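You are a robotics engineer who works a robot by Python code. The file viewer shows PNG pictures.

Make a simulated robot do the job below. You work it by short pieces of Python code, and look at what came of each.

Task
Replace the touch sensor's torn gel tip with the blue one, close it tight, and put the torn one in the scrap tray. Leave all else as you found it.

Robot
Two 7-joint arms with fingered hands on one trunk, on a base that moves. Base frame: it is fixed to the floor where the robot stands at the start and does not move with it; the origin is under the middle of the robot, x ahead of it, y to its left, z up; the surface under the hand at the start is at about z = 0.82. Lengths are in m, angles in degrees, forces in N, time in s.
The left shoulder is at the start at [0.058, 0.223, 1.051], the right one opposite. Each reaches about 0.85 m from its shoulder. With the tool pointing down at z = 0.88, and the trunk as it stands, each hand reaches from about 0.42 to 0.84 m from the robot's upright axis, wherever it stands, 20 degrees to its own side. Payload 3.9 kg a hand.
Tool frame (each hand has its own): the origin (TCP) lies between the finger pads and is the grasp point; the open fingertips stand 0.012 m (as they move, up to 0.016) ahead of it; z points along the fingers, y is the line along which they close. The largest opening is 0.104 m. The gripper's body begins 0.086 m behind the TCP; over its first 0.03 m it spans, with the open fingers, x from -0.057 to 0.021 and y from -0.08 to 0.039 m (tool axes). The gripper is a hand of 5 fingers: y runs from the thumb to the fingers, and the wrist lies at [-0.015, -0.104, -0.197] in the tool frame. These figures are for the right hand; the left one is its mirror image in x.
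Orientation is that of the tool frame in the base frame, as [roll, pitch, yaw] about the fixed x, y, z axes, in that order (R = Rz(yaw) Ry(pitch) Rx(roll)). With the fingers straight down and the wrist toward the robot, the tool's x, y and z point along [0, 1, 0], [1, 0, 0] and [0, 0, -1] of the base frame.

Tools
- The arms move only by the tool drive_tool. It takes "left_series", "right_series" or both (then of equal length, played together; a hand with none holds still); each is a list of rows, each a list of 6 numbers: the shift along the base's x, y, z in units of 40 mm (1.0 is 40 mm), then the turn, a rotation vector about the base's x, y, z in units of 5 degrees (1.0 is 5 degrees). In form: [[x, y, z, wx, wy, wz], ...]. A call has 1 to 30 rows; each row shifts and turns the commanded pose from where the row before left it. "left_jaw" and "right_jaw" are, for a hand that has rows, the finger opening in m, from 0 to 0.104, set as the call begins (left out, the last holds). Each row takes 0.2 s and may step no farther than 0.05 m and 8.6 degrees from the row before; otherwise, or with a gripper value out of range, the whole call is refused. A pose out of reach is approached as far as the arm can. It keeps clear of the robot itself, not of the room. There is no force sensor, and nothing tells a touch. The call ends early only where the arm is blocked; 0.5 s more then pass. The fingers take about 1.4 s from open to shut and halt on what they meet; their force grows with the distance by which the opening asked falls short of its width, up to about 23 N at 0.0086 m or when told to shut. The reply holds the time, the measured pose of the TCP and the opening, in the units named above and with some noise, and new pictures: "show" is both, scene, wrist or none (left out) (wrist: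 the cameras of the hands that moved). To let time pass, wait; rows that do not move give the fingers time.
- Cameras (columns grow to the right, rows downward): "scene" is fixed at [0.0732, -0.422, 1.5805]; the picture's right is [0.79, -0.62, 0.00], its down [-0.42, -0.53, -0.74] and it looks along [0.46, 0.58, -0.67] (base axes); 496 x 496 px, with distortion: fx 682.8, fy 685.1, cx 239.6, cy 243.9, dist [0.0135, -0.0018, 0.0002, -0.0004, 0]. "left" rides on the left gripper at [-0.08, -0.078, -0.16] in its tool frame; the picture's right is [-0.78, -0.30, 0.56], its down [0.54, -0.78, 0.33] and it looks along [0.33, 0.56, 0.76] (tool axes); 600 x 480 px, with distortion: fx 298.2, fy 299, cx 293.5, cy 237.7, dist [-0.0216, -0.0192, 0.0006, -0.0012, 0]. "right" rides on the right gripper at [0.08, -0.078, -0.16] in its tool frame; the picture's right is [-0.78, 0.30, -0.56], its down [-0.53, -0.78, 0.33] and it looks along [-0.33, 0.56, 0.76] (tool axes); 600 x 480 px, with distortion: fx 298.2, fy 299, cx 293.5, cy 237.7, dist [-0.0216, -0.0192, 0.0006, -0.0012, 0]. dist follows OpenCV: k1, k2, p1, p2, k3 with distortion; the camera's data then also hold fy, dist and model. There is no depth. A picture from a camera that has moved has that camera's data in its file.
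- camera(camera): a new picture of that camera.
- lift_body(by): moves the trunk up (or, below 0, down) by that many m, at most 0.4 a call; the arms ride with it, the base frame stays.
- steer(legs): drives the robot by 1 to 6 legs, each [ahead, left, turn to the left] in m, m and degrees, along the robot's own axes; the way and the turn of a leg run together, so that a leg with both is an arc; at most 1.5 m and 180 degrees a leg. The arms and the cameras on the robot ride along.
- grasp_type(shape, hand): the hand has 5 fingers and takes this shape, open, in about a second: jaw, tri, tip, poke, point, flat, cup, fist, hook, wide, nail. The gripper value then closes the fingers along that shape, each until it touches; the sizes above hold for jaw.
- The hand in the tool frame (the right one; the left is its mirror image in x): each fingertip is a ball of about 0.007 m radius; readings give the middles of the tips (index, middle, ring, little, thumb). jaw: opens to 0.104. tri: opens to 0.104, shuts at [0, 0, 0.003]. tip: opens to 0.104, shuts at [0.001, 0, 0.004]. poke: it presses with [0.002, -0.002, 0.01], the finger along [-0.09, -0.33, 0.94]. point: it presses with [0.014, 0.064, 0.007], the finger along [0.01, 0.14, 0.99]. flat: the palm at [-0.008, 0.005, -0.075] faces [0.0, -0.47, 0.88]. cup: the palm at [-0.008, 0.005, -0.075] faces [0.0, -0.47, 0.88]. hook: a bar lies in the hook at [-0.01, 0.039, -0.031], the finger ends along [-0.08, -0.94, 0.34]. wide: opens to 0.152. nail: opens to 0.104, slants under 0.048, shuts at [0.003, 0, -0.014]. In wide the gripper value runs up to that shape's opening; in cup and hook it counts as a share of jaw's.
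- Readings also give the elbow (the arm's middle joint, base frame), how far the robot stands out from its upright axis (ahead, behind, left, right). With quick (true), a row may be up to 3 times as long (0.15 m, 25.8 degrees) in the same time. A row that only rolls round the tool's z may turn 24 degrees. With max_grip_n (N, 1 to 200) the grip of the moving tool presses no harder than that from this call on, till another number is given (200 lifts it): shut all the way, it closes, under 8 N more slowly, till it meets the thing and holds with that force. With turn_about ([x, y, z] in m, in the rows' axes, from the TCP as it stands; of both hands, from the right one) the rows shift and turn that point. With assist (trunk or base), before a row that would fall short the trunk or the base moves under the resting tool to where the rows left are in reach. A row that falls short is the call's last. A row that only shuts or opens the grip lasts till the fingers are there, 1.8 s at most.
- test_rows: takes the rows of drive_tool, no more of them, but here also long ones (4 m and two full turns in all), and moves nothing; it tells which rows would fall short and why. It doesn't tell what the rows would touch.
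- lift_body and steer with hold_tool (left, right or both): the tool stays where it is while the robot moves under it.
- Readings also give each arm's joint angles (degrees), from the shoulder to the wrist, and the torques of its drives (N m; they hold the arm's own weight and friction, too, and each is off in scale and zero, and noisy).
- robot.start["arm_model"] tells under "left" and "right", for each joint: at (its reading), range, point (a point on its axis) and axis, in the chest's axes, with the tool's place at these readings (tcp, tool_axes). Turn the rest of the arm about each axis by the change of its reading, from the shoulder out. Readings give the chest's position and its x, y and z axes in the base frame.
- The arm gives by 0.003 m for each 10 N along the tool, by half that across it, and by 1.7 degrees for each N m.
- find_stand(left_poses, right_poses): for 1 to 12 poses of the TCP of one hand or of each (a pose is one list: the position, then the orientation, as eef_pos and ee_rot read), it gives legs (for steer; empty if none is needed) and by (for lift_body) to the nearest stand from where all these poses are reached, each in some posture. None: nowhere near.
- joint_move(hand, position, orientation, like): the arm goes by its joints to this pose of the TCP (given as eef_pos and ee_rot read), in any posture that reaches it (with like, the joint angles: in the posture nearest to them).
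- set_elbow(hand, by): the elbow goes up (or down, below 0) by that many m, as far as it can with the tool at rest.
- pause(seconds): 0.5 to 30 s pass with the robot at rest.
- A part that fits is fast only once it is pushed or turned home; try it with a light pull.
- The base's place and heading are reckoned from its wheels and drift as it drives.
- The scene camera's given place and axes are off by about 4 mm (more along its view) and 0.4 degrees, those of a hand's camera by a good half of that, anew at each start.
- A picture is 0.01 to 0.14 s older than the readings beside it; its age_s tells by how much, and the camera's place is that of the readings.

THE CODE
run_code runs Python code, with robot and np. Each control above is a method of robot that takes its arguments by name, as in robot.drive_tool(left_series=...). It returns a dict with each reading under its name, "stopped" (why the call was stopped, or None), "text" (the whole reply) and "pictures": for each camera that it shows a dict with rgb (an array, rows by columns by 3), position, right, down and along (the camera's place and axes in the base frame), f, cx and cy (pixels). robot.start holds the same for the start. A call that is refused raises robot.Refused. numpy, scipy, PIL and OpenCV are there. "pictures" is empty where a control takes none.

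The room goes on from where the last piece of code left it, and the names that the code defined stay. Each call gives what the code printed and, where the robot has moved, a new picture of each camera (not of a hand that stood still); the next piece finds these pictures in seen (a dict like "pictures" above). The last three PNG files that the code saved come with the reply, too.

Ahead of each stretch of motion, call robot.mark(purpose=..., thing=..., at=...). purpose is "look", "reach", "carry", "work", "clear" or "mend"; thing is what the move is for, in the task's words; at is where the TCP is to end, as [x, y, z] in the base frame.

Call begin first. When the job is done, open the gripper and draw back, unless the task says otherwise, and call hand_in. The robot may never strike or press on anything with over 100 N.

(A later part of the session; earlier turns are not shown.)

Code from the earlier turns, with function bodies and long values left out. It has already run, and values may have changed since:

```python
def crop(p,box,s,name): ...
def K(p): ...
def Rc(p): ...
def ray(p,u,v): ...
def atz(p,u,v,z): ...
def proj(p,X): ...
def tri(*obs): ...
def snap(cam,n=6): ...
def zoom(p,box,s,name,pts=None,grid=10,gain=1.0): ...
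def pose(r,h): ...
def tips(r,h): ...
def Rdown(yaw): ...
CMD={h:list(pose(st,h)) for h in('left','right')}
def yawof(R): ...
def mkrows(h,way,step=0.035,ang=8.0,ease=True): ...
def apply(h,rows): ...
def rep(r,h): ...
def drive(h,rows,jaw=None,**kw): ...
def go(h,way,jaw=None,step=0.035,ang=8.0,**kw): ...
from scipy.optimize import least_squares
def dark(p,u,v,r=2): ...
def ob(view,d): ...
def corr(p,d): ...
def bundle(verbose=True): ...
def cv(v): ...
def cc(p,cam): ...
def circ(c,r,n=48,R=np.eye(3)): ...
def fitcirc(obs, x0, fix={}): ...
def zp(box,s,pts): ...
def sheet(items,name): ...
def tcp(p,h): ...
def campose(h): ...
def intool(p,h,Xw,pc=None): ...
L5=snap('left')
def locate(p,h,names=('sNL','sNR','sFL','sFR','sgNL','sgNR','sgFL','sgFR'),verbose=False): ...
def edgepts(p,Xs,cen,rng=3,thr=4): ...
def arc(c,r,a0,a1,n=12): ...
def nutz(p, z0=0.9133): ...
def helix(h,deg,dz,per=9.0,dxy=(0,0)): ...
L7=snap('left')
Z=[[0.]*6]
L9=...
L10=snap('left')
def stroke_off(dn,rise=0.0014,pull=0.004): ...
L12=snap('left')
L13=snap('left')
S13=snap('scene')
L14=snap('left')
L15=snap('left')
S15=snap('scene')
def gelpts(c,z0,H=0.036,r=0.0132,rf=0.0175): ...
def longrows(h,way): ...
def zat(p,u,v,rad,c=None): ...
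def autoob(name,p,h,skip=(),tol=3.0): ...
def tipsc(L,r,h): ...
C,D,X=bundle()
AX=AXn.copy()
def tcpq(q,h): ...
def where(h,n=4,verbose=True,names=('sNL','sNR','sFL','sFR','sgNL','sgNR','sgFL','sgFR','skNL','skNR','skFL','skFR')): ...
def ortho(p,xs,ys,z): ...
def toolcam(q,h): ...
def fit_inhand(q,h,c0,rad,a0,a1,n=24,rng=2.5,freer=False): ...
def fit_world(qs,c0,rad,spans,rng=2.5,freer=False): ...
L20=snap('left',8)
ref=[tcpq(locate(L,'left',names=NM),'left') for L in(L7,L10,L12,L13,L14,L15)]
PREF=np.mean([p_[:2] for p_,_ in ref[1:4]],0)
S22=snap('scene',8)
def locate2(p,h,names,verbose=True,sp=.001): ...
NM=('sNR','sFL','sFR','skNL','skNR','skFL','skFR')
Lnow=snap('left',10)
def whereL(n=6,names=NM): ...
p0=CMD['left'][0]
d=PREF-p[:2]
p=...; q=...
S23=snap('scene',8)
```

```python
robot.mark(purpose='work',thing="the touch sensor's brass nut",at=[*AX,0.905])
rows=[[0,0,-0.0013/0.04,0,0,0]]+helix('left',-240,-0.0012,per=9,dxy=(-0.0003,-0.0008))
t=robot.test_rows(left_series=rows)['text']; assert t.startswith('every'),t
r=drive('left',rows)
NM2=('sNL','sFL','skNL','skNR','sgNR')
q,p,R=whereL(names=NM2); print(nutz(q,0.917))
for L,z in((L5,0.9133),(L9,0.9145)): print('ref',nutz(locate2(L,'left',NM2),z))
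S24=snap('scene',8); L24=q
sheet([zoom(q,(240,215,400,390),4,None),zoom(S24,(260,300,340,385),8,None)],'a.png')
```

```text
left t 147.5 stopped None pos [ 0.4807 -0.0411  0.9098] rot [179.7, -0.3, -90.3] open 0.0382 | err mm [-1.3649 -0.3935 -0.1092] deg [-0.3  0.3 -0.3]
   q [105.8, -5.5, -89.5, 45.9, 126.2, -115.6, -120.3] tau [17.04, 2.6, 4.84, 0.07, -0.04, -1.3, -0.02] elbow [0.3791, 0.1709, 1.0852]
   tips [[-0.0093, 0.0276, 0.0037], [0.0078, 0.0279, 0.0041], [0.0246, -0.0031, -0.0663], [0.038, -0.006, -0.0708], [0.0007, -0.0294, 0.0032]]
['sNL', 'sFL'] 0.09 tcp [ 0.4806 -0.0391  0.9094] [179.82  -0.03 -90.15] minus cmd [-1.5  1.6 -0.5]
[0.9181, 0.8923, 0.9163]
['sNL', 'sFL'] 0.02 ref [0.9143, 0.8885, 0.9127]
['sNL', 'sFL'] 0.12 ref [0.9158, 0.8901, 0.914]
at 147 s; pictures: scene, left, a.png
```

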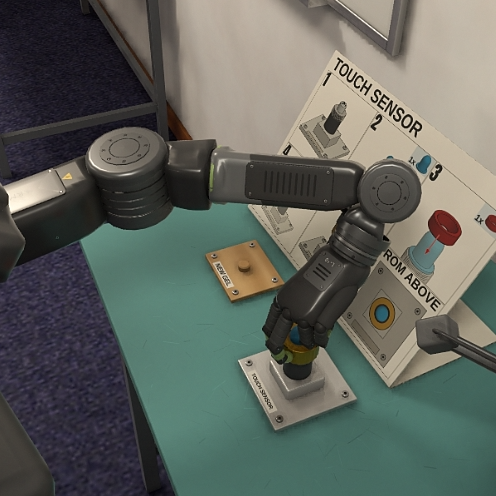

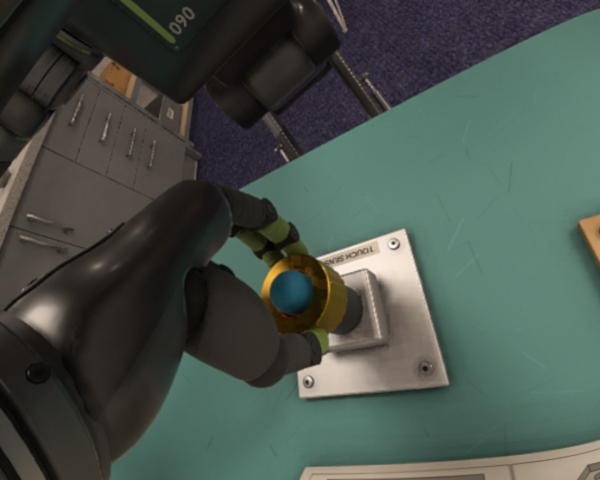

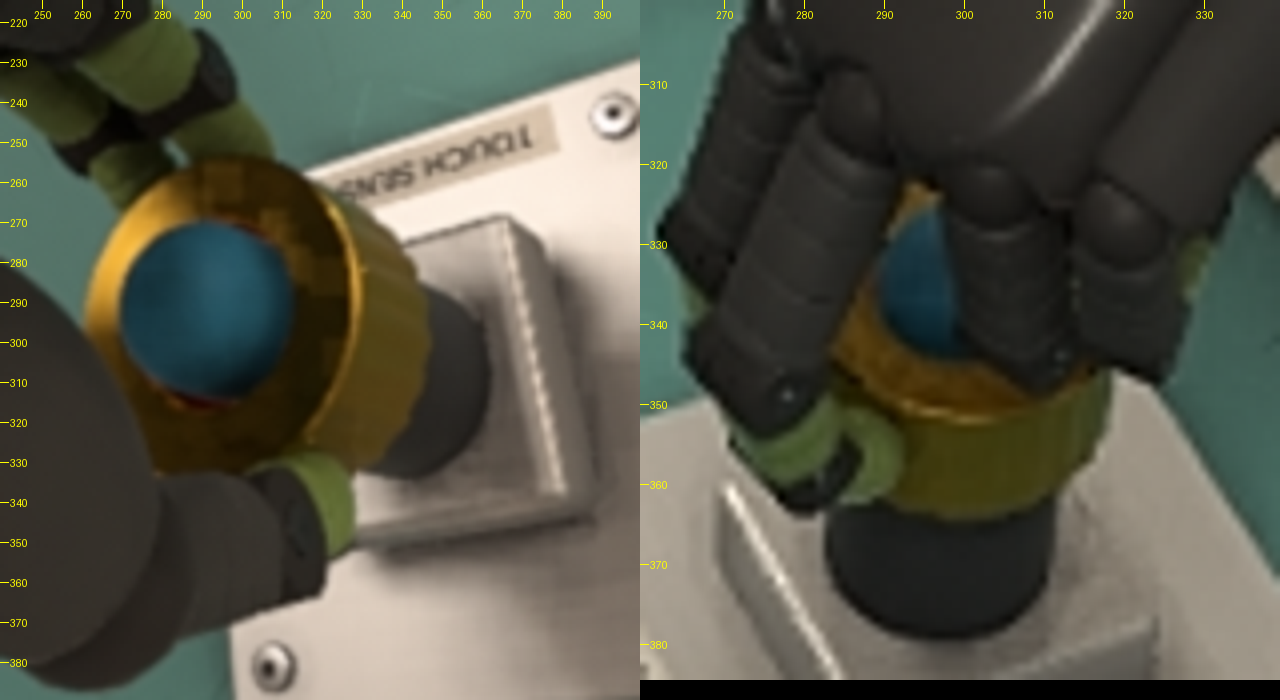

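```python
def stroke_on(deg,dz0,drop,back=240,per=10):
    rows=Z+helix('left',back,dz0,per=15,dxy=(0.0003*back/240,0.0006*back/240))
    t=robot.test_rows(left_series=rows)['text']; assert t.startswith('every'),t
    r=drive('left',rows,jaw=0.07); assert not r['stopped']
    q,p,R=whereL(4); print('open:',nutz(q,p[2]+0.0085)); d=PREF-p[:2]
    assert np.linalg.norm(d)<0.0025
    if np.linalg.norm(d)>0.001: r=drive('left',[[d[0]*.7/.04,d[1]*.7/.04,0,0,0,0]]+Z*6,jaw=0.0)
    else: r=drive('left',Z,jaw=0.0)
    if r['left_opening']>0.042: r=drive('left',Z*2)
    return drive('left',helix('left',-deg,-drop,per=per,dxy=(-0.0003*deg/240,-0.0006*deg/240)))
r=stroke_on(240,-0.0008,0.0013)
q,p,R=whereL(names=NM2+('sFR',)); print(nutz(q,0.9155))
S25=snap('scene',8)
sheet([zoom(q,(240,215,400,390),4,None),zoom(S25,(260,300,340,385),8,None)],'a.png')
```

```text
left t 152.8 stopped None pos [ 0.4805 -0.0399  0.907 ] rot [179.9, -0.3, 150.2] open 0.0707 | err mm [-1.8649  0.2065 -2.1092] deg [0.24 0.21 0.2 ]
   q [121.6, -5.7, -104.7, 83.2, 92.4, -107.0, 142.6] tau [13.96, 2.06, 5.99, -1.51, -0.39, -0.67, -0.26] elbow [0.3622, 0.1729, 1.165]
   tips [[-0.0093, 0.0418, 0.0044], [0.0094, 0.0423, 0.0033], [0.0252, -0.0067, -0.0543], [0.0362, -0.0085, -0.0622], [0.0001, -0.0433, 0.0035]]
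['sNR', 'sFL', 'sFR', 'skNL', 'skNR', 'skFL', 'skFR'] 0.13 tcp [ 0.4805 -0.0391  0.9078] [179.91  -0.25 150.36] minus cmd [-1.8  1.  -1.3]
open: [0.9168, 0.8924, 0.9168]
left t 154.3 stopped None pos [ 0.4804 -0.0398  0.9068] rot [179.9, -0.2, 150.0] open 0.0438 | err mm [-1.9649  0.3065 -2.3092] deg [ 0.19  0.12 -0.  ]
   q [121.6, -5.7, -104.7, 83.4, 92.4, -106.9, 142.5] tau [13.95, 2.1, 6.41, -1.36, -0.5, -0.71, -0.13] elbow [0.3595, 0.1729, 1.167]
   tips [[-0.0091, 0.0285, 0.0038], [0.0083, 0.0283, 0.0042], [0.0245, -0.0067, -0.0576], [0.0368, -0.0077, -0.0656], [-0.0003, -0.0304, 0.0031]]
left t 154.9 stopped None pos [ 0.4806 -0.0399  0.9069] rot [179.9, -0.2, 150.0] open 0.0401 | err mm [-1.7649  0.2065 -2.2092] deg [ 0.19  0.12 -0.  ]
   q [121.6, -5.6, -104.7, 83.4, 92.3, -106.9, 142.5] tau [13.96, 2.84, 6.46, -1.44, -0.26, -0.8, -0.21] elbow [0.3595, 0.1729, 1.167]
   tips [[-0.0091, 0.0285, 0.0038], [0.0103, 0.0274, 0.0042], [0.0253, -0.0069, -0.0622], [0.036, -0.0068, -0.0674], [0.0011, -0.0294, 0.0031]]
left t 160.3 stopped None pos [ 0.4796 -0.04    0.9066] rot [179.7, -0.6, -90.5] open 0.0398 | err mm [-2.4649  0.7065 -1.2092] deg [-0.6  0.3 -0.5]
   q [104.5, -5.5, -88.9, 45.7, 125.0, -115.3, -120.9] tau [16.67, 2.27, 4.24, -0.15, -0.37, -1.33, -0.11] elbow [0.3817, 0.1715, 1.0813]
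   tips [[-0.0091, 0.0285, 0.0038], [0.008, 0.028, 0.0036], [0.0247, -0.0048, -0.0651], [0.0376, -0.0061, -0.0704], [0.0011, -0.0294, 0.0031]]
['sNL', 'sFL', 'sFR'] 0.15 tcp [ 0.48   -0.0396  0.9061] [179.67  -0.5  -90.28] minus cmd [-2.   1.1 -1.7]
[0.9171, 0.8915, 0.9155]
at 160 s; pictures: scene, left, a.png
```

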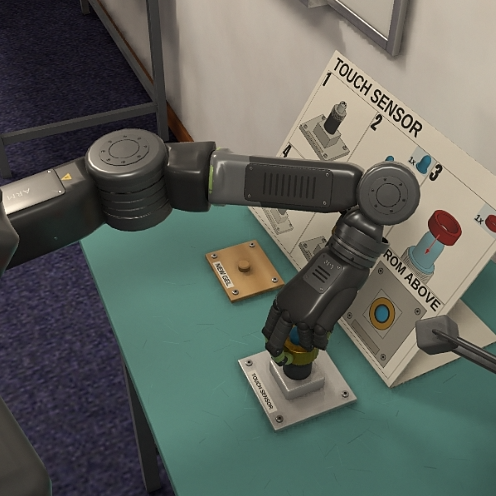

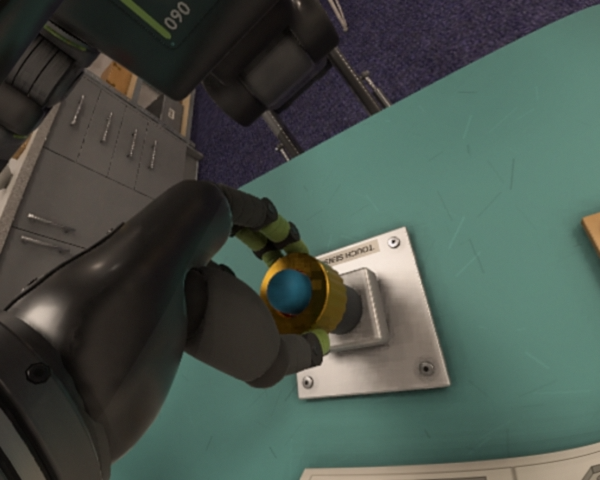

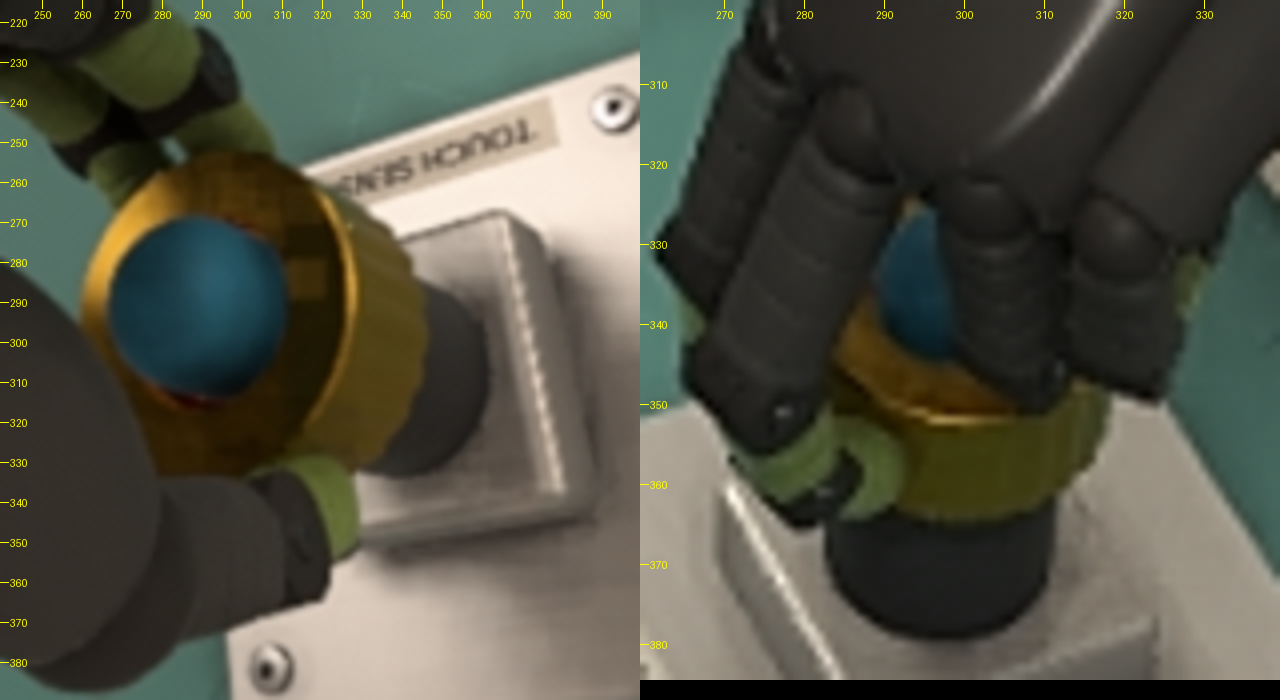

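```python
def stroke_on(deg,dz0,drop,back=240,per=10,dxy=(0,0)):
    rows=Z+helix('left',back,dz0,per=15,dxy=dxy)
    t=robot.test_rows(left_series=rows)['text']; assert t.startswith('every'),t
    r=drive('left',rows,jaw=0.07); assert not r['stopped']
    q,p,R=whereL(4); print('open:',nutz(q,p[2]+0.0085)); d=PREF-p[:2]
    assert np.linalg.norm(d)<0.002
    r=drive('left',Z,jaw=0.0)
    return drive('left',Z+helix('left',-deg,-drop,per=per))
r=stroke_on(240,0.0002,0.0013,dxy=(0.0005,0))
q,p,R=whereL(names=NM2+('sFR',)); print(nutz(q,0.914))
S26=snap('scene',8)
sheet([zoom(q,(240,215,400,390),4,None),zoom(S26,(260,300,340,385),8,None)],'a.png')
```

```text
left t 166.1 stopped None pos [ 0.4799 -0.0395  0.9054] rot [180.0, 0.0, 150.0] open 0.0696 | err mm [-2.6649  1.2065 -2.6092] deg [ 0.  0. -0.]
   q [121.6, -5.4, -104.5, 83.5, 92.0, -106.9, 142.6] tau [13.71, 2.88, 6.16, -1.22, -0.42, -0.65, -0.25] elbow [0.3642, 0.1729, 1.1633]
   tips [[-0.0092, 0.0422, 0.0044], [0.0079, 0.0437, 0.0046], [0.0251, -0.0075, -0.0557], [0.0359, -0.0075, -0.0624], [0.0006, -0.0439, 0.0032]]
['sNR', 'sFL', 'sFR', 'skNL', 'skNR', 'skFL', 'skFR'] 0.16 tcp [ 0.4817 -0.0388  0.9056] [-179.91   -0.    150.05] minus cmd [-0.9  1.9 -2.4]
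open: [0.9152, 0.8915, 0.9158]
left t 167.6 stopped None pos [ 0.4798 -0.0395  0.9051] rot [-180.0, 0.0, 150.0] open 0.0444 | err mm [-2.7649  1.2065 -2.9092] deg [-0.  0. -0.]
   q [121.5, -5.4, -104.5, 83.6, 92.0, -106.9, 142.6] tau [13.89, 2.04, 6.68, -1.39, -0.42, -0.81, -0.19] elbow [0.3642, 0.1729, 1.1633]
   tips [[-0.0098, 0.0277, 0.004], [0.0088, 0.0282, 0.0032], [0.0254, -0.0074, -0.0583], [0.0361, -0.0079, -0.0639], [0.0, -0.0306, 0.0033]]
left t 173.2 stopped None pos [ 0.4801 -0.0414  0.9042] rot [179.8, -0.5, -90.4] open 0.039 | err mm [-2.4649 -0.6935 -2.5092] deg [-0.5  0.2 -0.4]
   q [105.0, -5.5, -90.3, 45.8, 126.1, -114.7, -121.1] tau [16.45, 0.94, 4.46, -0.42, -0.19, -0.43, -0.29] elbow [0.3811, 0.1714, 1.0836]
   tips [[-0.0098, 0.0277, 0.004], [0.0088, 0.0282, 0.0032], [0.0246, -0.0039, -0.0654], [0.0369, -0.0055, -0.0712], [0.0003, -0.0304, 0.002]]
['sNL', 'sFL', 'sFR'] 0.11 tcp [ 0.4801 -0.0388  0.904 ] [179.83  -0.52 -90.18] minus cmd [-2.5  1.9 -2.7]
[0.916, 0.8904, 0.9145]
at 173 s; pictures: scene, a.png
```

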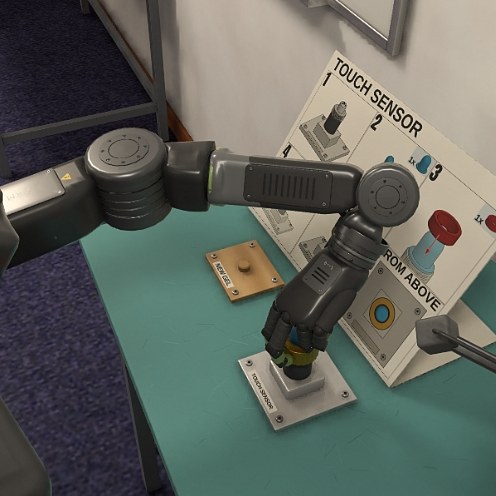

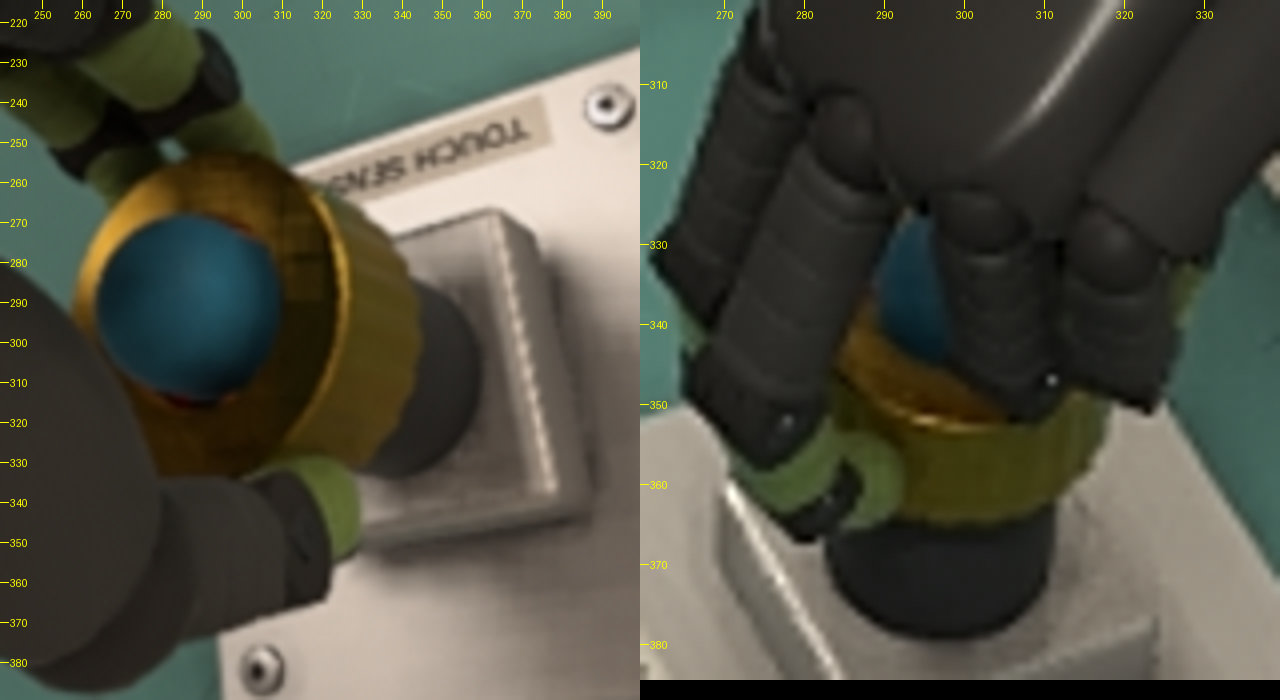

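```python
r=stroke_on(240,0.0015,0.001)
q,p,R=whereL(names=NM2+('sFR',)); print(nutz(q,0.9132))
S27=snap('scene',8)
sheet([zoom(q,(240,215,400,390),4,None),zoom(S27,(260,300,340,385),8,None)],'a.png')
```

```text
left t 178.5 stopped None pos [ 0.48   -0.0381  0.9048] rot [-179.9, -0.3, 150.0] open 0.0697 | err mm [-2.5649  2.6065 -3.4092] deg [0.06 0.31 0.  ]
   q [121.4, -5.4, -104.2, 83.7, 91.8, -107.3, 142.7] tau [13.43, 2.6, 5.97, -1.39, -0.43, -0.66, -0.25] elbow [0.3621, 0.17, 1.1613]
   tips [[-0.0084, 0.043, 0.0042], [0.0089, 0.0422, 0.0045], [0.0258, -0.0076, -0.0563], [0.037, -0.009, -0.0604], [0.0005, -0.043, 0.0029]]
['sNR', 'sFL', 'sFR', 'skNL', 'skNR', 'skFL', 'skFR'] 0.14 tcp [ 0.481  -0.0383  0.905 ] [-179.96   -0.11  150.09] minus cmd [-1.5  2.4 -3.2]
open: [0.9141, 0.8905, 0.9148]
left t 180.4 stopped None pos [ 0.4804 -0.0385  0.9046] rot [-179.9, -0.3, 149.9] open 0.0398 | err mm [-2.1649  2.2065 -3.6092] deg [ 0.06  0.31 -0.1 ]
   q [121.4, -5.4, -104.2, 83.6, 91.8, -107.2, 142.5] tau [14.03, 2.82, 6.56, -1.62, -0.37, -0.79, -0.23] elbow [0.3621, 0.17, 1.1613]
   tips [[-0.0101, 0.027, 0.0041], [0.0093, 0.0268, 0.004], [0.0252, -0.0074, -0.0615], [0.0367, -0.0086, -0.0658], [0.0008, -0.0311, 0.003]]
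left t 186.0 stopped None pos [ 0.4806 -0.0398  0.9039] rot [179.6, -0.3, -90.3] open 0.0386 | err mm [-1.9649  0.9065 -3.3092] deg [-0.3  0.4 -0.3]
   q [104.9, -5.6, -89.4, 45.6, 125.5, -115.3, -120.8] tau [19.01, 2.03, 5.69, -0.77, 0.01, -0.69, -0.21] elbow [0.3774, 0.1727, 1.0805]
   tips [[-0.0091, 0.0277, 0.0035], [0.0088, 0.0279, 0.0043], [0.0255, -0.0048, -0.0642], [0.0376, -0.0058, -0.0711], [0.0009, -0.0304, 0.0038]]
['sNL', 'sFL', 'sFR'] 0.09 tcp [ 0.4808 -0.039   0.9039] [179.56  -0.29 -90.23] minus cmd [-1.7  1.7 -3.3]
[0.9149, 0.8892, 0.9134]
at 186 s; pictures: scene, a.png
```

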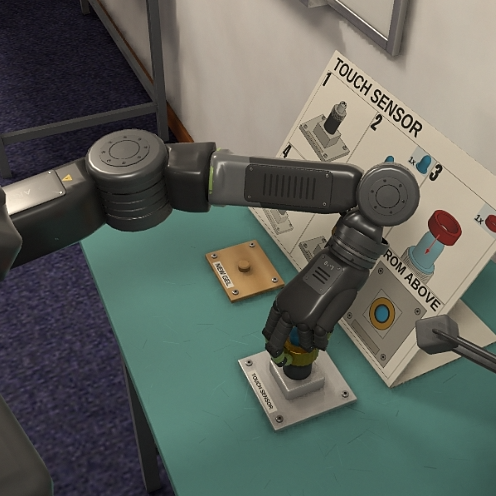

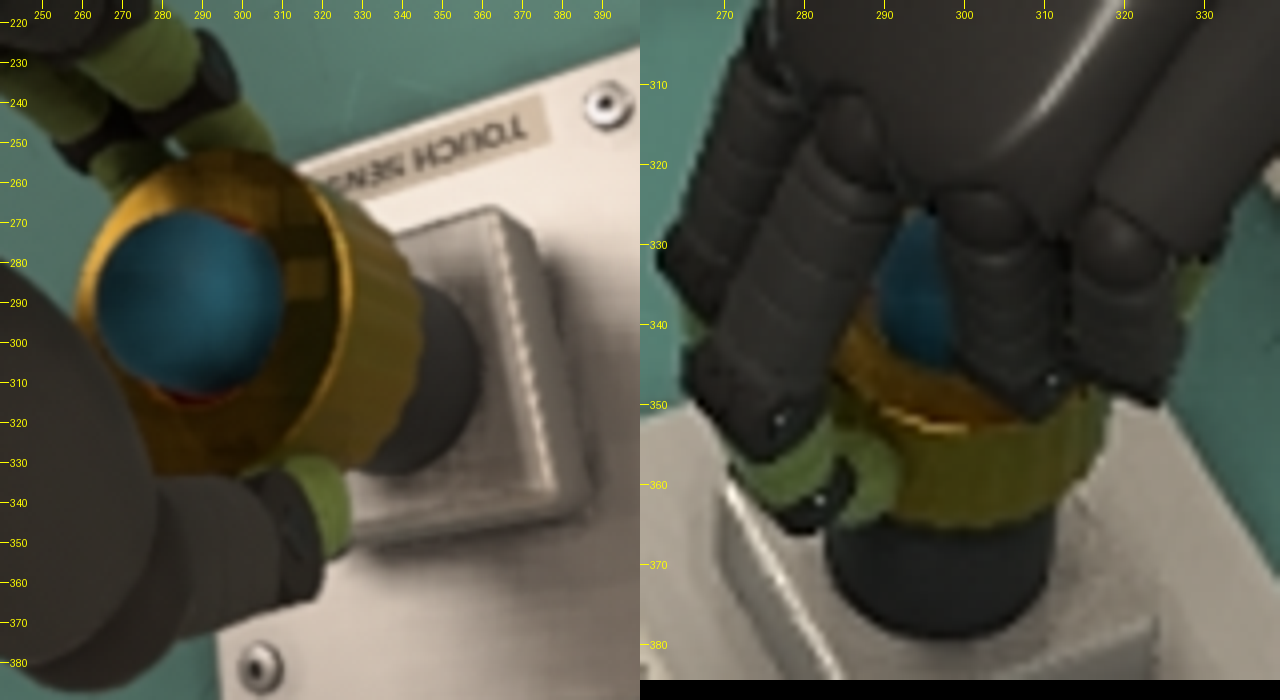

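```python
rows=Z+helix('left',240,0.0008,per=15)
t=robot.test_rows(left_series=rows)['text']; assert t.startswith('every'),t
r=drive('left',rows,jaw=0.07); assert not r['stopped']
q,p,R=whereL(4); print('open:',nutz(q,0.9135)); d=PREF-p[:2]; assert np.linalg.norm(d)<0.002
r=drive('left',Z,jaw=0.0)
T=[snap('left',6)]
r=drive('left',Z+helix('left',-112,-0.0005,per=8))
T.append(snap('left',6)); q=locate2(T[-1],'left',('sNL','sNR','sFL','sFR','skNL','skNR')); print(tcpq(q,'left')[0],yawof(tcpq(q,'left')[1]),nutz(q,0.913))
def knurl(L):
    """radius of the nut's lower silhouette against the angle, in the tool frame"""
    t=toolcam(cc(L,'left'),'left'); c,_,_,_=fit_inhand(cc(L,'left'),'left',[0,0,0.0145],0.0253,130,250,rng=2.5)
    e=edgepts(t,arc(c,0.0253,140,240,101),None,rng=2,thr=1.5)
    W=np.array([atz(t,u,v,c[2])[:2]-c[:2] for u,v in e]); a=np.degrees(np.arctan2(W[:,1],W[:,0]))%360; rr=np.linalg.norm(W,axis=1)*1000
    rr=rr-np.polyval(np.polyfit(a,rr,3),a); return a,np.clip(rr,-.5,.5)
a,rr=knurl(L20)
print([(n,round(abs(np.mean(rr*np.exp(1j*n*np.radians(a)))),3)) for n in range(16,44,2)])
sheet([zoom(x,(295,250,360,345),9,None,gain=1.8) for x in T],'a.png')
```

```text
left t 191.1 stopped None pos [ 0.4806 -0.0391  0.906 ] rot [-179.9, -0.3, 150.0] open 0.0703 | err mm [-1.9649  1.6065 -2.0092] deg [0.06 0.31 0.  ]
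   q [121.6, -5.4, -104.4, 83.6, 92.1, -107.0, 142.6] tau [14.19, 1.96, 5.9, -1.3, -0.4, -0.66, -0.26] elbow [0.3584, 0.173, 1.1632]
   tips [[-0.0092, 0.0422, 0.0038], [0.0079, 0.0429, 0.0041], [0.0249, -0.0075, -0.0556], [0.0357, -0.0093, -0.0614], [-0.0008, -0.0434, 0.0037]]
['sNR', 'sFL', 'sFR', 'skNL', 'skNR', 'skFL', 'skFR'] 0.13 tcp [ 0.4813 -0.0389  0.9061] [-179.9    -0.15  150.16] minus cmd [-1.2  1.9 -1.9]
open: [0.9148, 0.8894, 0.9137]
left t 192.6 stopped None pos [ 0.4809 -0.0394  0.9059] rot [-180.0, -0.3, 149.7] open 0.0439 | err mm [-1.6649  1.3065 -2.1092] deg [ 0.15  0.26 -0.3 ]
   q [121.7, -5.5, -104.5, 83.5, 92.1, -106.9, 142.3] tau [13.91, 1.9, 6.49, -1.53, -0.33, -0.74, -0.19] elbow [0.3626, 0.1713, 1.1624]
   tips [[-0.0095, 0.0284, 0.0035], [0.0088, 0.0281, 0.0049], [0.0244, -0.0069, -0.0578], [0.0358, -0.0079, -0.0633], [-0.0002, -0.0311, 0.0029]]
left t 196.3 stopped None pos [ 0.4809 -0.0396  0.905 ] rot [179.8, -0.2, 37.7] open 0.039 | err mm [-1.6649  1.1065 -2.5092] deg [-0.04 -0.28 -0.3 ]
   q [113.5, 25.8, -96.4, 106.7, 81.3, -53.9, 34.8] tau [15.02, 1.25, 9.48, -1.26, -0.61, 0.46, -0.35] elbow [0.3514, 0.3467, 1.1179]
   tips [[-0.0095, 0.0284, 0.0035], [0.0088, 0.0281, 0.0049], [0.0248, -0.0035, -0.066], [0.0371, -0.0057, -0.0707], [0.0006, -0.0304, 0.0023]]
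['sNL', 'sNR', 'sFR', 'skNL'] 0.32 [ 0.4805 -0.0398  0.9065] [179.8258  -0.2875  37.6753] [0.9141, 0.8888, 0.9143]
[(16, np.float64(0.015)), (18, np.float64(0.037)), (20, np.float64(0.028)), (22, np.float64(0.047)), (24, np.float64(0.104)), (26, np.float64(0.091)), (28, np.float64(0.027)), (30, np.float64(0.017)), (32, np.float64(0.003)), (34, np.float64(0.018)), (36, np.float64(0.006)), (38, np.float64(0.009)), (40, np.float64(0.018)), (42, np.float64(0.016))]
at 196 s; pictures: scene, left, a.png
```

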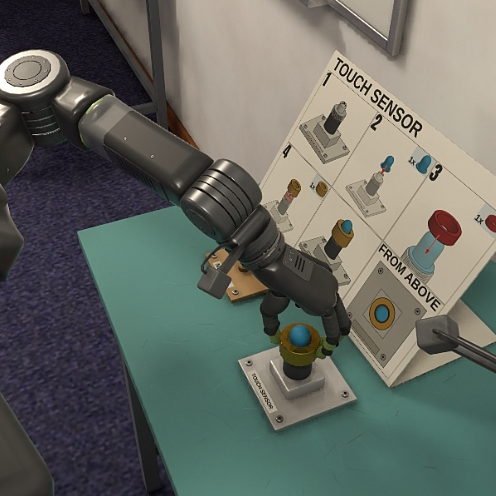

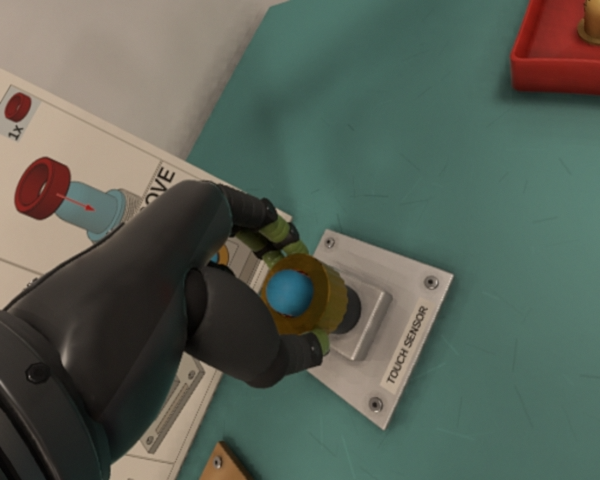

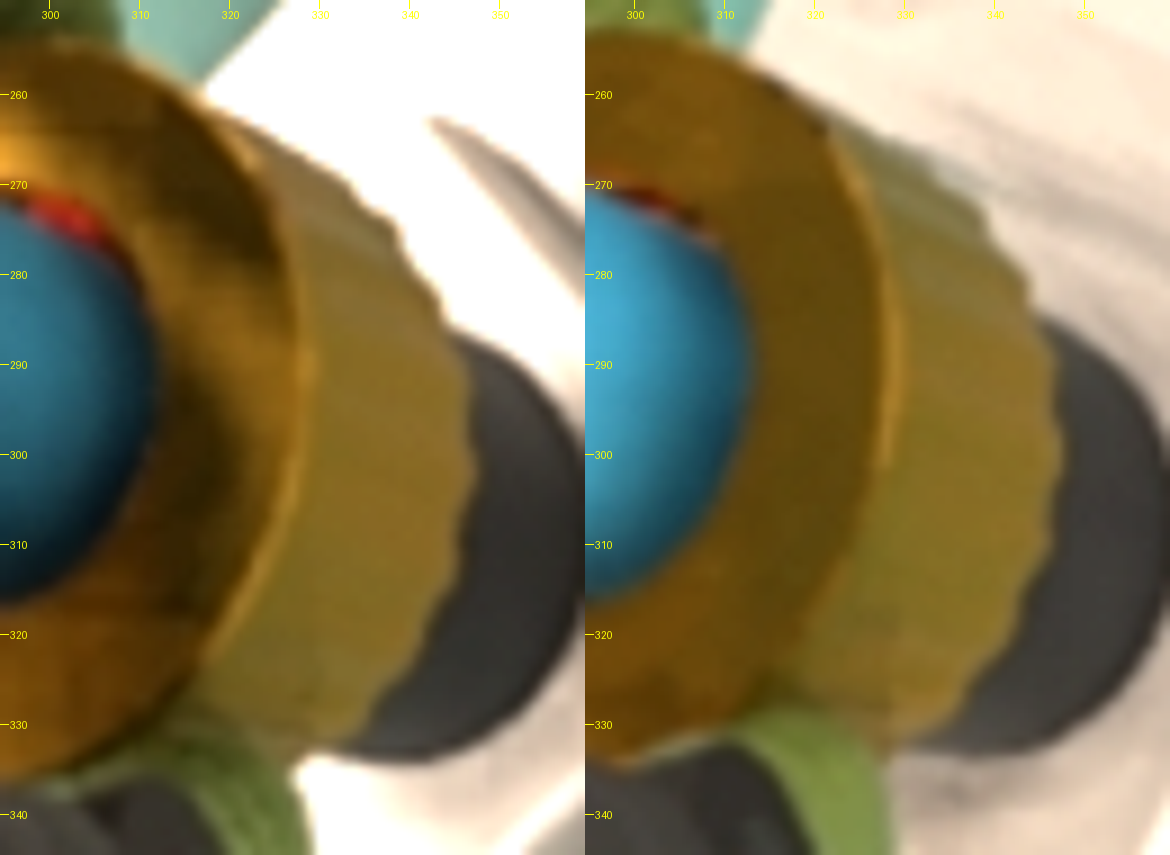

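```python
def phase(L):
    a,rr=knurl(L); z=np.mean(rr*np.exp(1j*24*np.radians(a))); return round(np.degrees(np.angle(z))/24%15,1),round(abs(z),3)
print([phase(x) for x in T])
r=drive('left',helix('left',-37.5,-0.0003,per=5))
T.append(snap('left',6)); q=locate2(T[-1],'left',('sNL','sNR','sFL','skNL','skNR')); print(tcpq(q,'left')[0],yawof(tcpq(q,'left')[1]),nutz(q,0.913),phase(T[-1]))
sheet([zoom(x,(270,235,360,360),7,None,gain=1.8) for x in T[-2:]],'a.png')
```

```text
[(np.float64(0.0), np.float64(0.113)), (np.float64(13.1), np.float64(0.138))]
left t 198.3 stopped None pos [ 0.4808 -0.0395  0.905 ] rot [179.9, -0.4, 0.5] open 0.039 | err mm [-1.7649  1.2065 -2.2092] deg [-0.1 -0.4 -0. ]
   q [105.0, 24.6, -87.5, 93.0, 109.1, -59.5, -24.2] tau [16.14, 0.85, 9.58, -0.51, 0.28, 0.09, -0.39] elbow [0.364, 0.3421, 1.0794]
   tips [[-0.0095, 0.0284, 0.0035], [0.0088, 0.0281, 0.0049], [0.0248, -0.0035, -0.066], [0.0371, -0.0057, -0.0707], [0.0006, -0.0304, 0.0023]]
['sNL', 'sNR', 'sFL', 'skNL'] 0.06 [ 0.4807 -0.0393  0.9058] [179.7699  -0.3014   0.6432] [0.9141, 0.8888, 0.9129] (np.float64(11.6), np.float64(0.123))
at 198 s; pictures: scene, left, a.png
```

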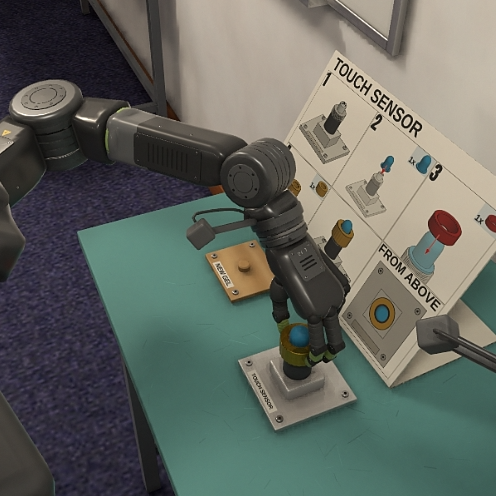

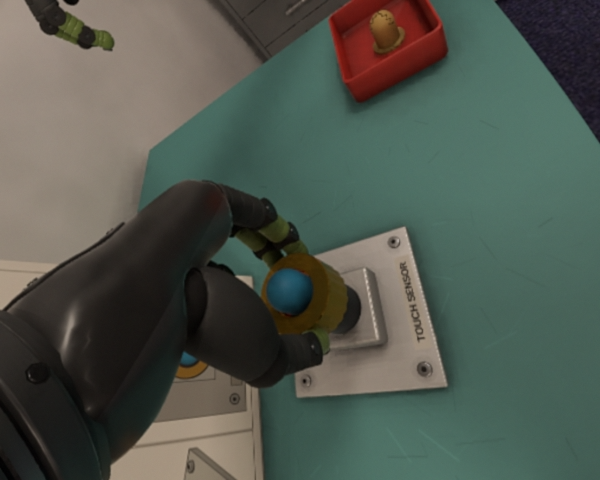

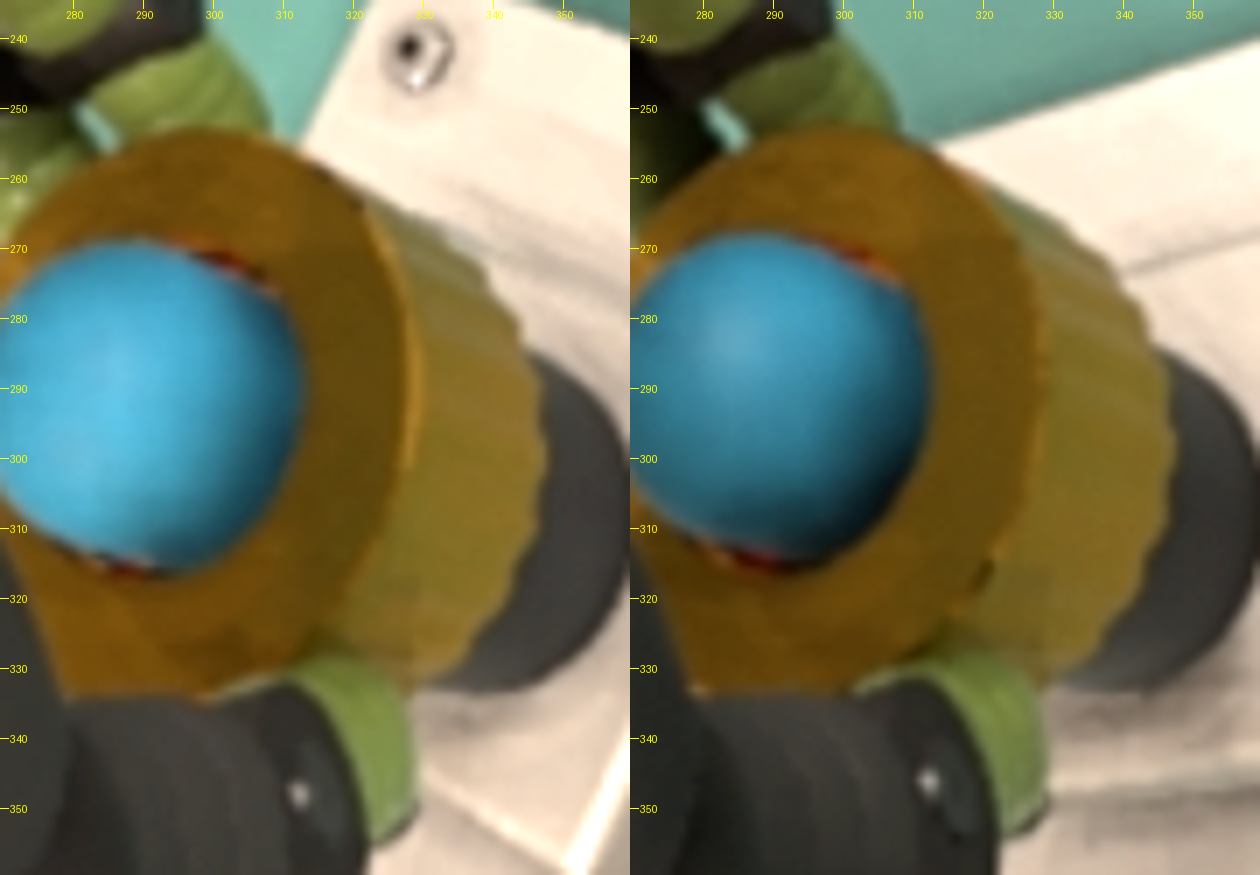

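```python
def tighten(deg):
    r=drive('left',helix('left',-deg,-0.0001,per=4))
    T.append(snap('left',6)); q=locate2(T[-1],'left',('sNL','sNR','sFL','skNL')); print(tcpq(q,'left')[0],yawof(tcpq(q,'left')[1]),'cmd',yawof(CMD['left'][1])[2],nutz(q,0.913),phase(T[-1]))
    sheet([zoom(x,(270,235,360,360),7,None,gain=1.8) for x in T[-2:]],'a.png')
tighten(22.5)
```

```text
left t 200.3 stopped None pos [ 0.4814 -0.0397  0.9051] rot [179.8, -0.1, -21.7] open 0.0387 | err mm [-1.1649  1.0065 -2.0092] deg [-0.22 -0.02  0.3 ]
   q [100.7, 18.7, -82.5, 80.8, 118.5, -73.7, -51.9] tau [16.92, 0.82, 9.1, 0.24, 0.53, -0.25, -0.5] elbow [0.3729, 0.3111, 1.06]
   tips [[-0.0081, 0.0286, 0.0041], [0.009, 0.0281, 0.0048], [0.0248, -0.0035, -0.066], [0.0371, -0.0057, -0.0707], [-0.0009, -0.0305, 0.0039]]
['sNL', 'sNR', 'sFL', 'skNL'] 0.17 [ 0.4814 -0.0394  0.9059] [179.8806  -0.0714 -21.5636] cmd -21.999999999999854 [0.9145, 0.8888, 0.913] (np.float64(8.3), np.float64(0.11))
at 200 s; pictures: scene, left, a.png
```

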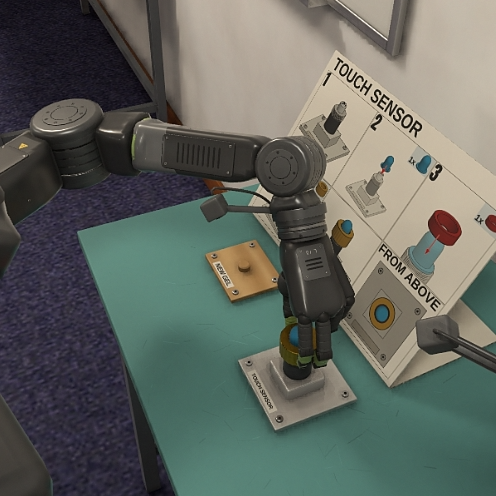

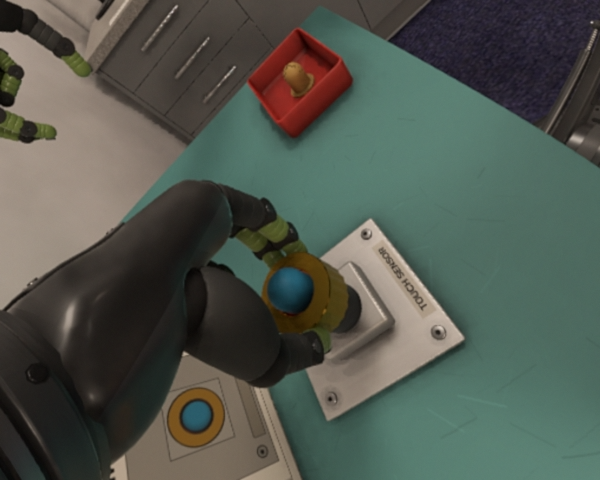

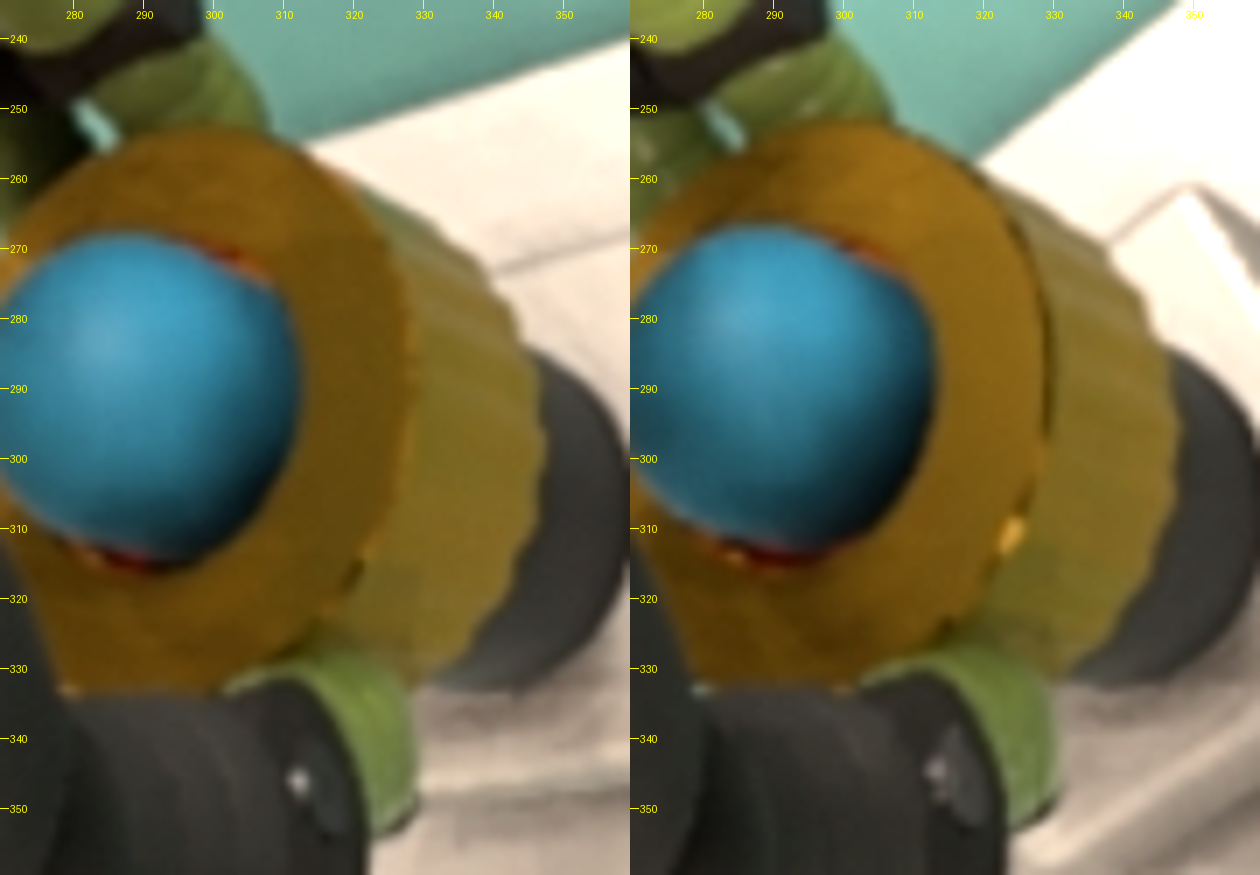

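```python
tighten(8)
```

```text
left t 201.3 stopped None pos [ 0.4814 -0.0396  0.905 ] rot [179.6, -0.3, -29.5] open 0.0386 | err mm [-1.1649  1.1065 -2.0092] deg [-0.5  -0.06  0.5 ]
   q [99.8, 16.5, -81.0, 76.8, 120.2, -79.1, -60.1] tau [16.53, 1.29, 8.13, 0.93, 0.56, -0.87, -0.41] elbow [0.3763, 0.2967, 1.0596]
   tips [[-0.0081, 0.0286, 0.0041], [0.009, 0.0281, 0.0048], [0.0248, -0.0035, -0.066], [0.0371, -0.0057, -0.0707], [-0.0004, -0.0287, 0.0035]]
['sNL', 'sNR', 'sFL', 'skNL'] 0.05 [ 0.4811 -0.039   0.9058] [179.6625  -0.3784 -29.5283] cmd -29.999999999999865 [0.9134, 0.888, 0.9125] (np.float64(7.4), np.float64(0.128))
at 201 s; pictures: scene, left, a.png
```

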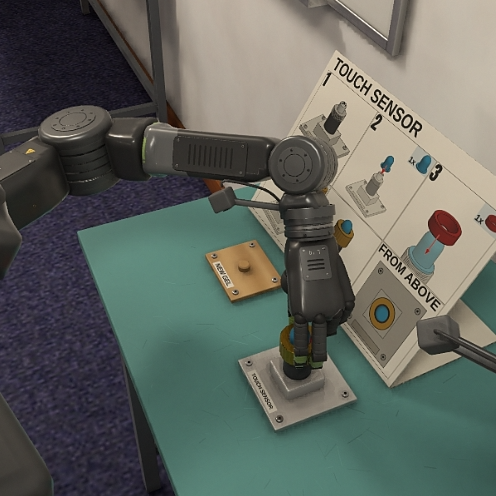

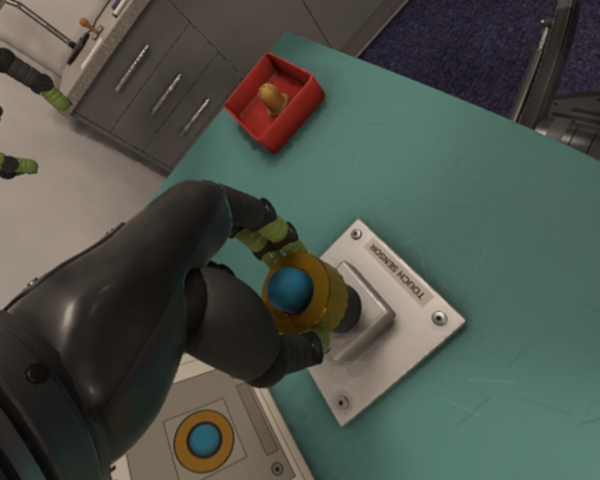

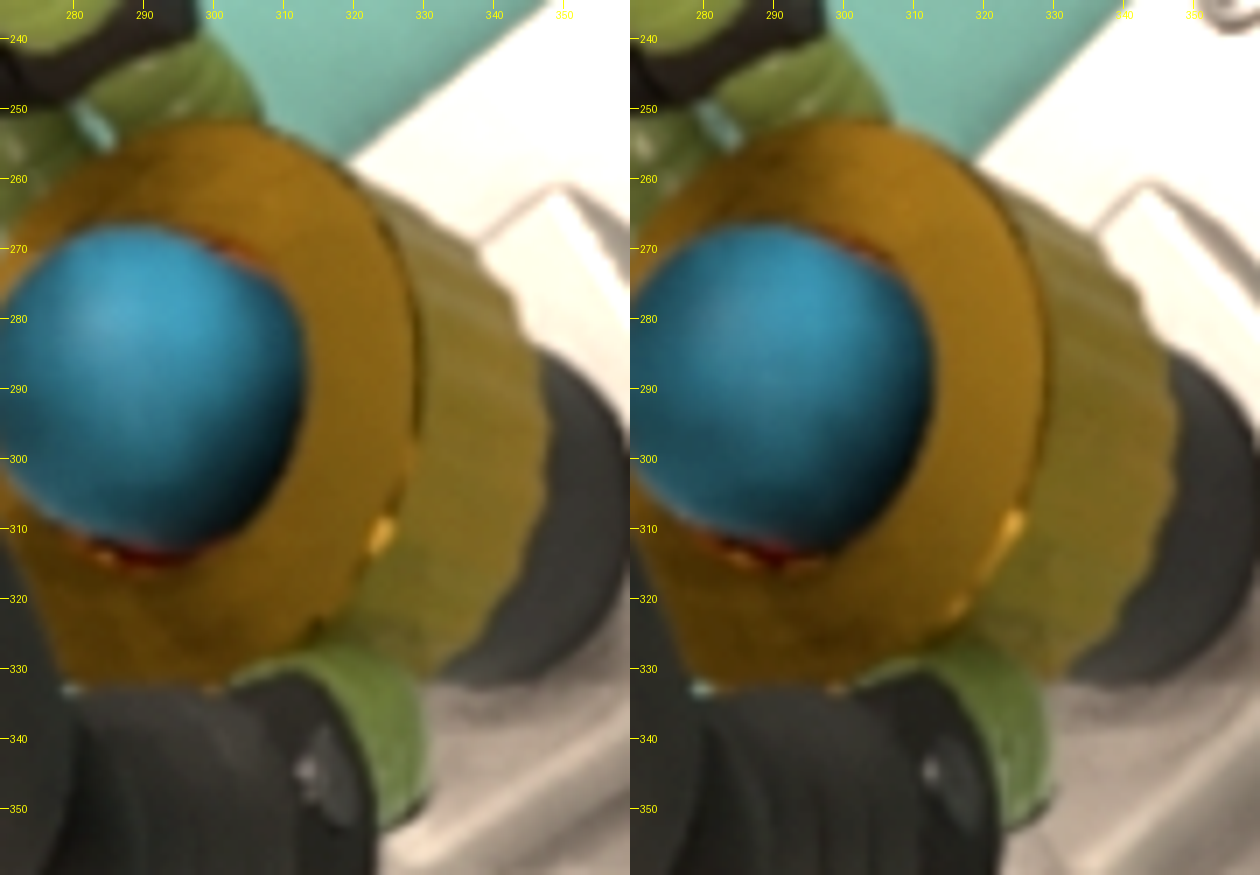

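```python
tighten(20)
```

```text
left t 202.9 stopped None pos [ 0.4833 -0.0432  0.9065] rot [179.6, -0.5, -49.3] open 0.0381 | err mm [ 0.7351 -2.4935 -0.4092] deg [-0.64 -0.02  0.7 ]
   q [100.4, 9.3, -80.5, 65.4, 123.7, -92.6, -79.6] tau [16.74, 1.28, 6.64, 1.61, 0.85, -2.28, -0.32] elbow [0.3841, 0.2578, 1.061]
   tips [[-0.01, 0.0288, 0.0034], [0.0092, 0.0275, 0.0043], [0.0248, -0.0035, -0.066], [0.0371, -0.0057, -0.0707], [0.005, -0.0297, 0.0019]]
['sNL', 'sNR', 'sFL'] 0.09 [ 0.4826 -0.0413  0.9058] [179.7651  -0.3823 -49.2129] cmd -49.999999999999844 [0.9137, 0.8886, 0.9127] (np.float64(6.1), np.float64(0.106))
at 203 s; pictures: scene, left, a.png
```

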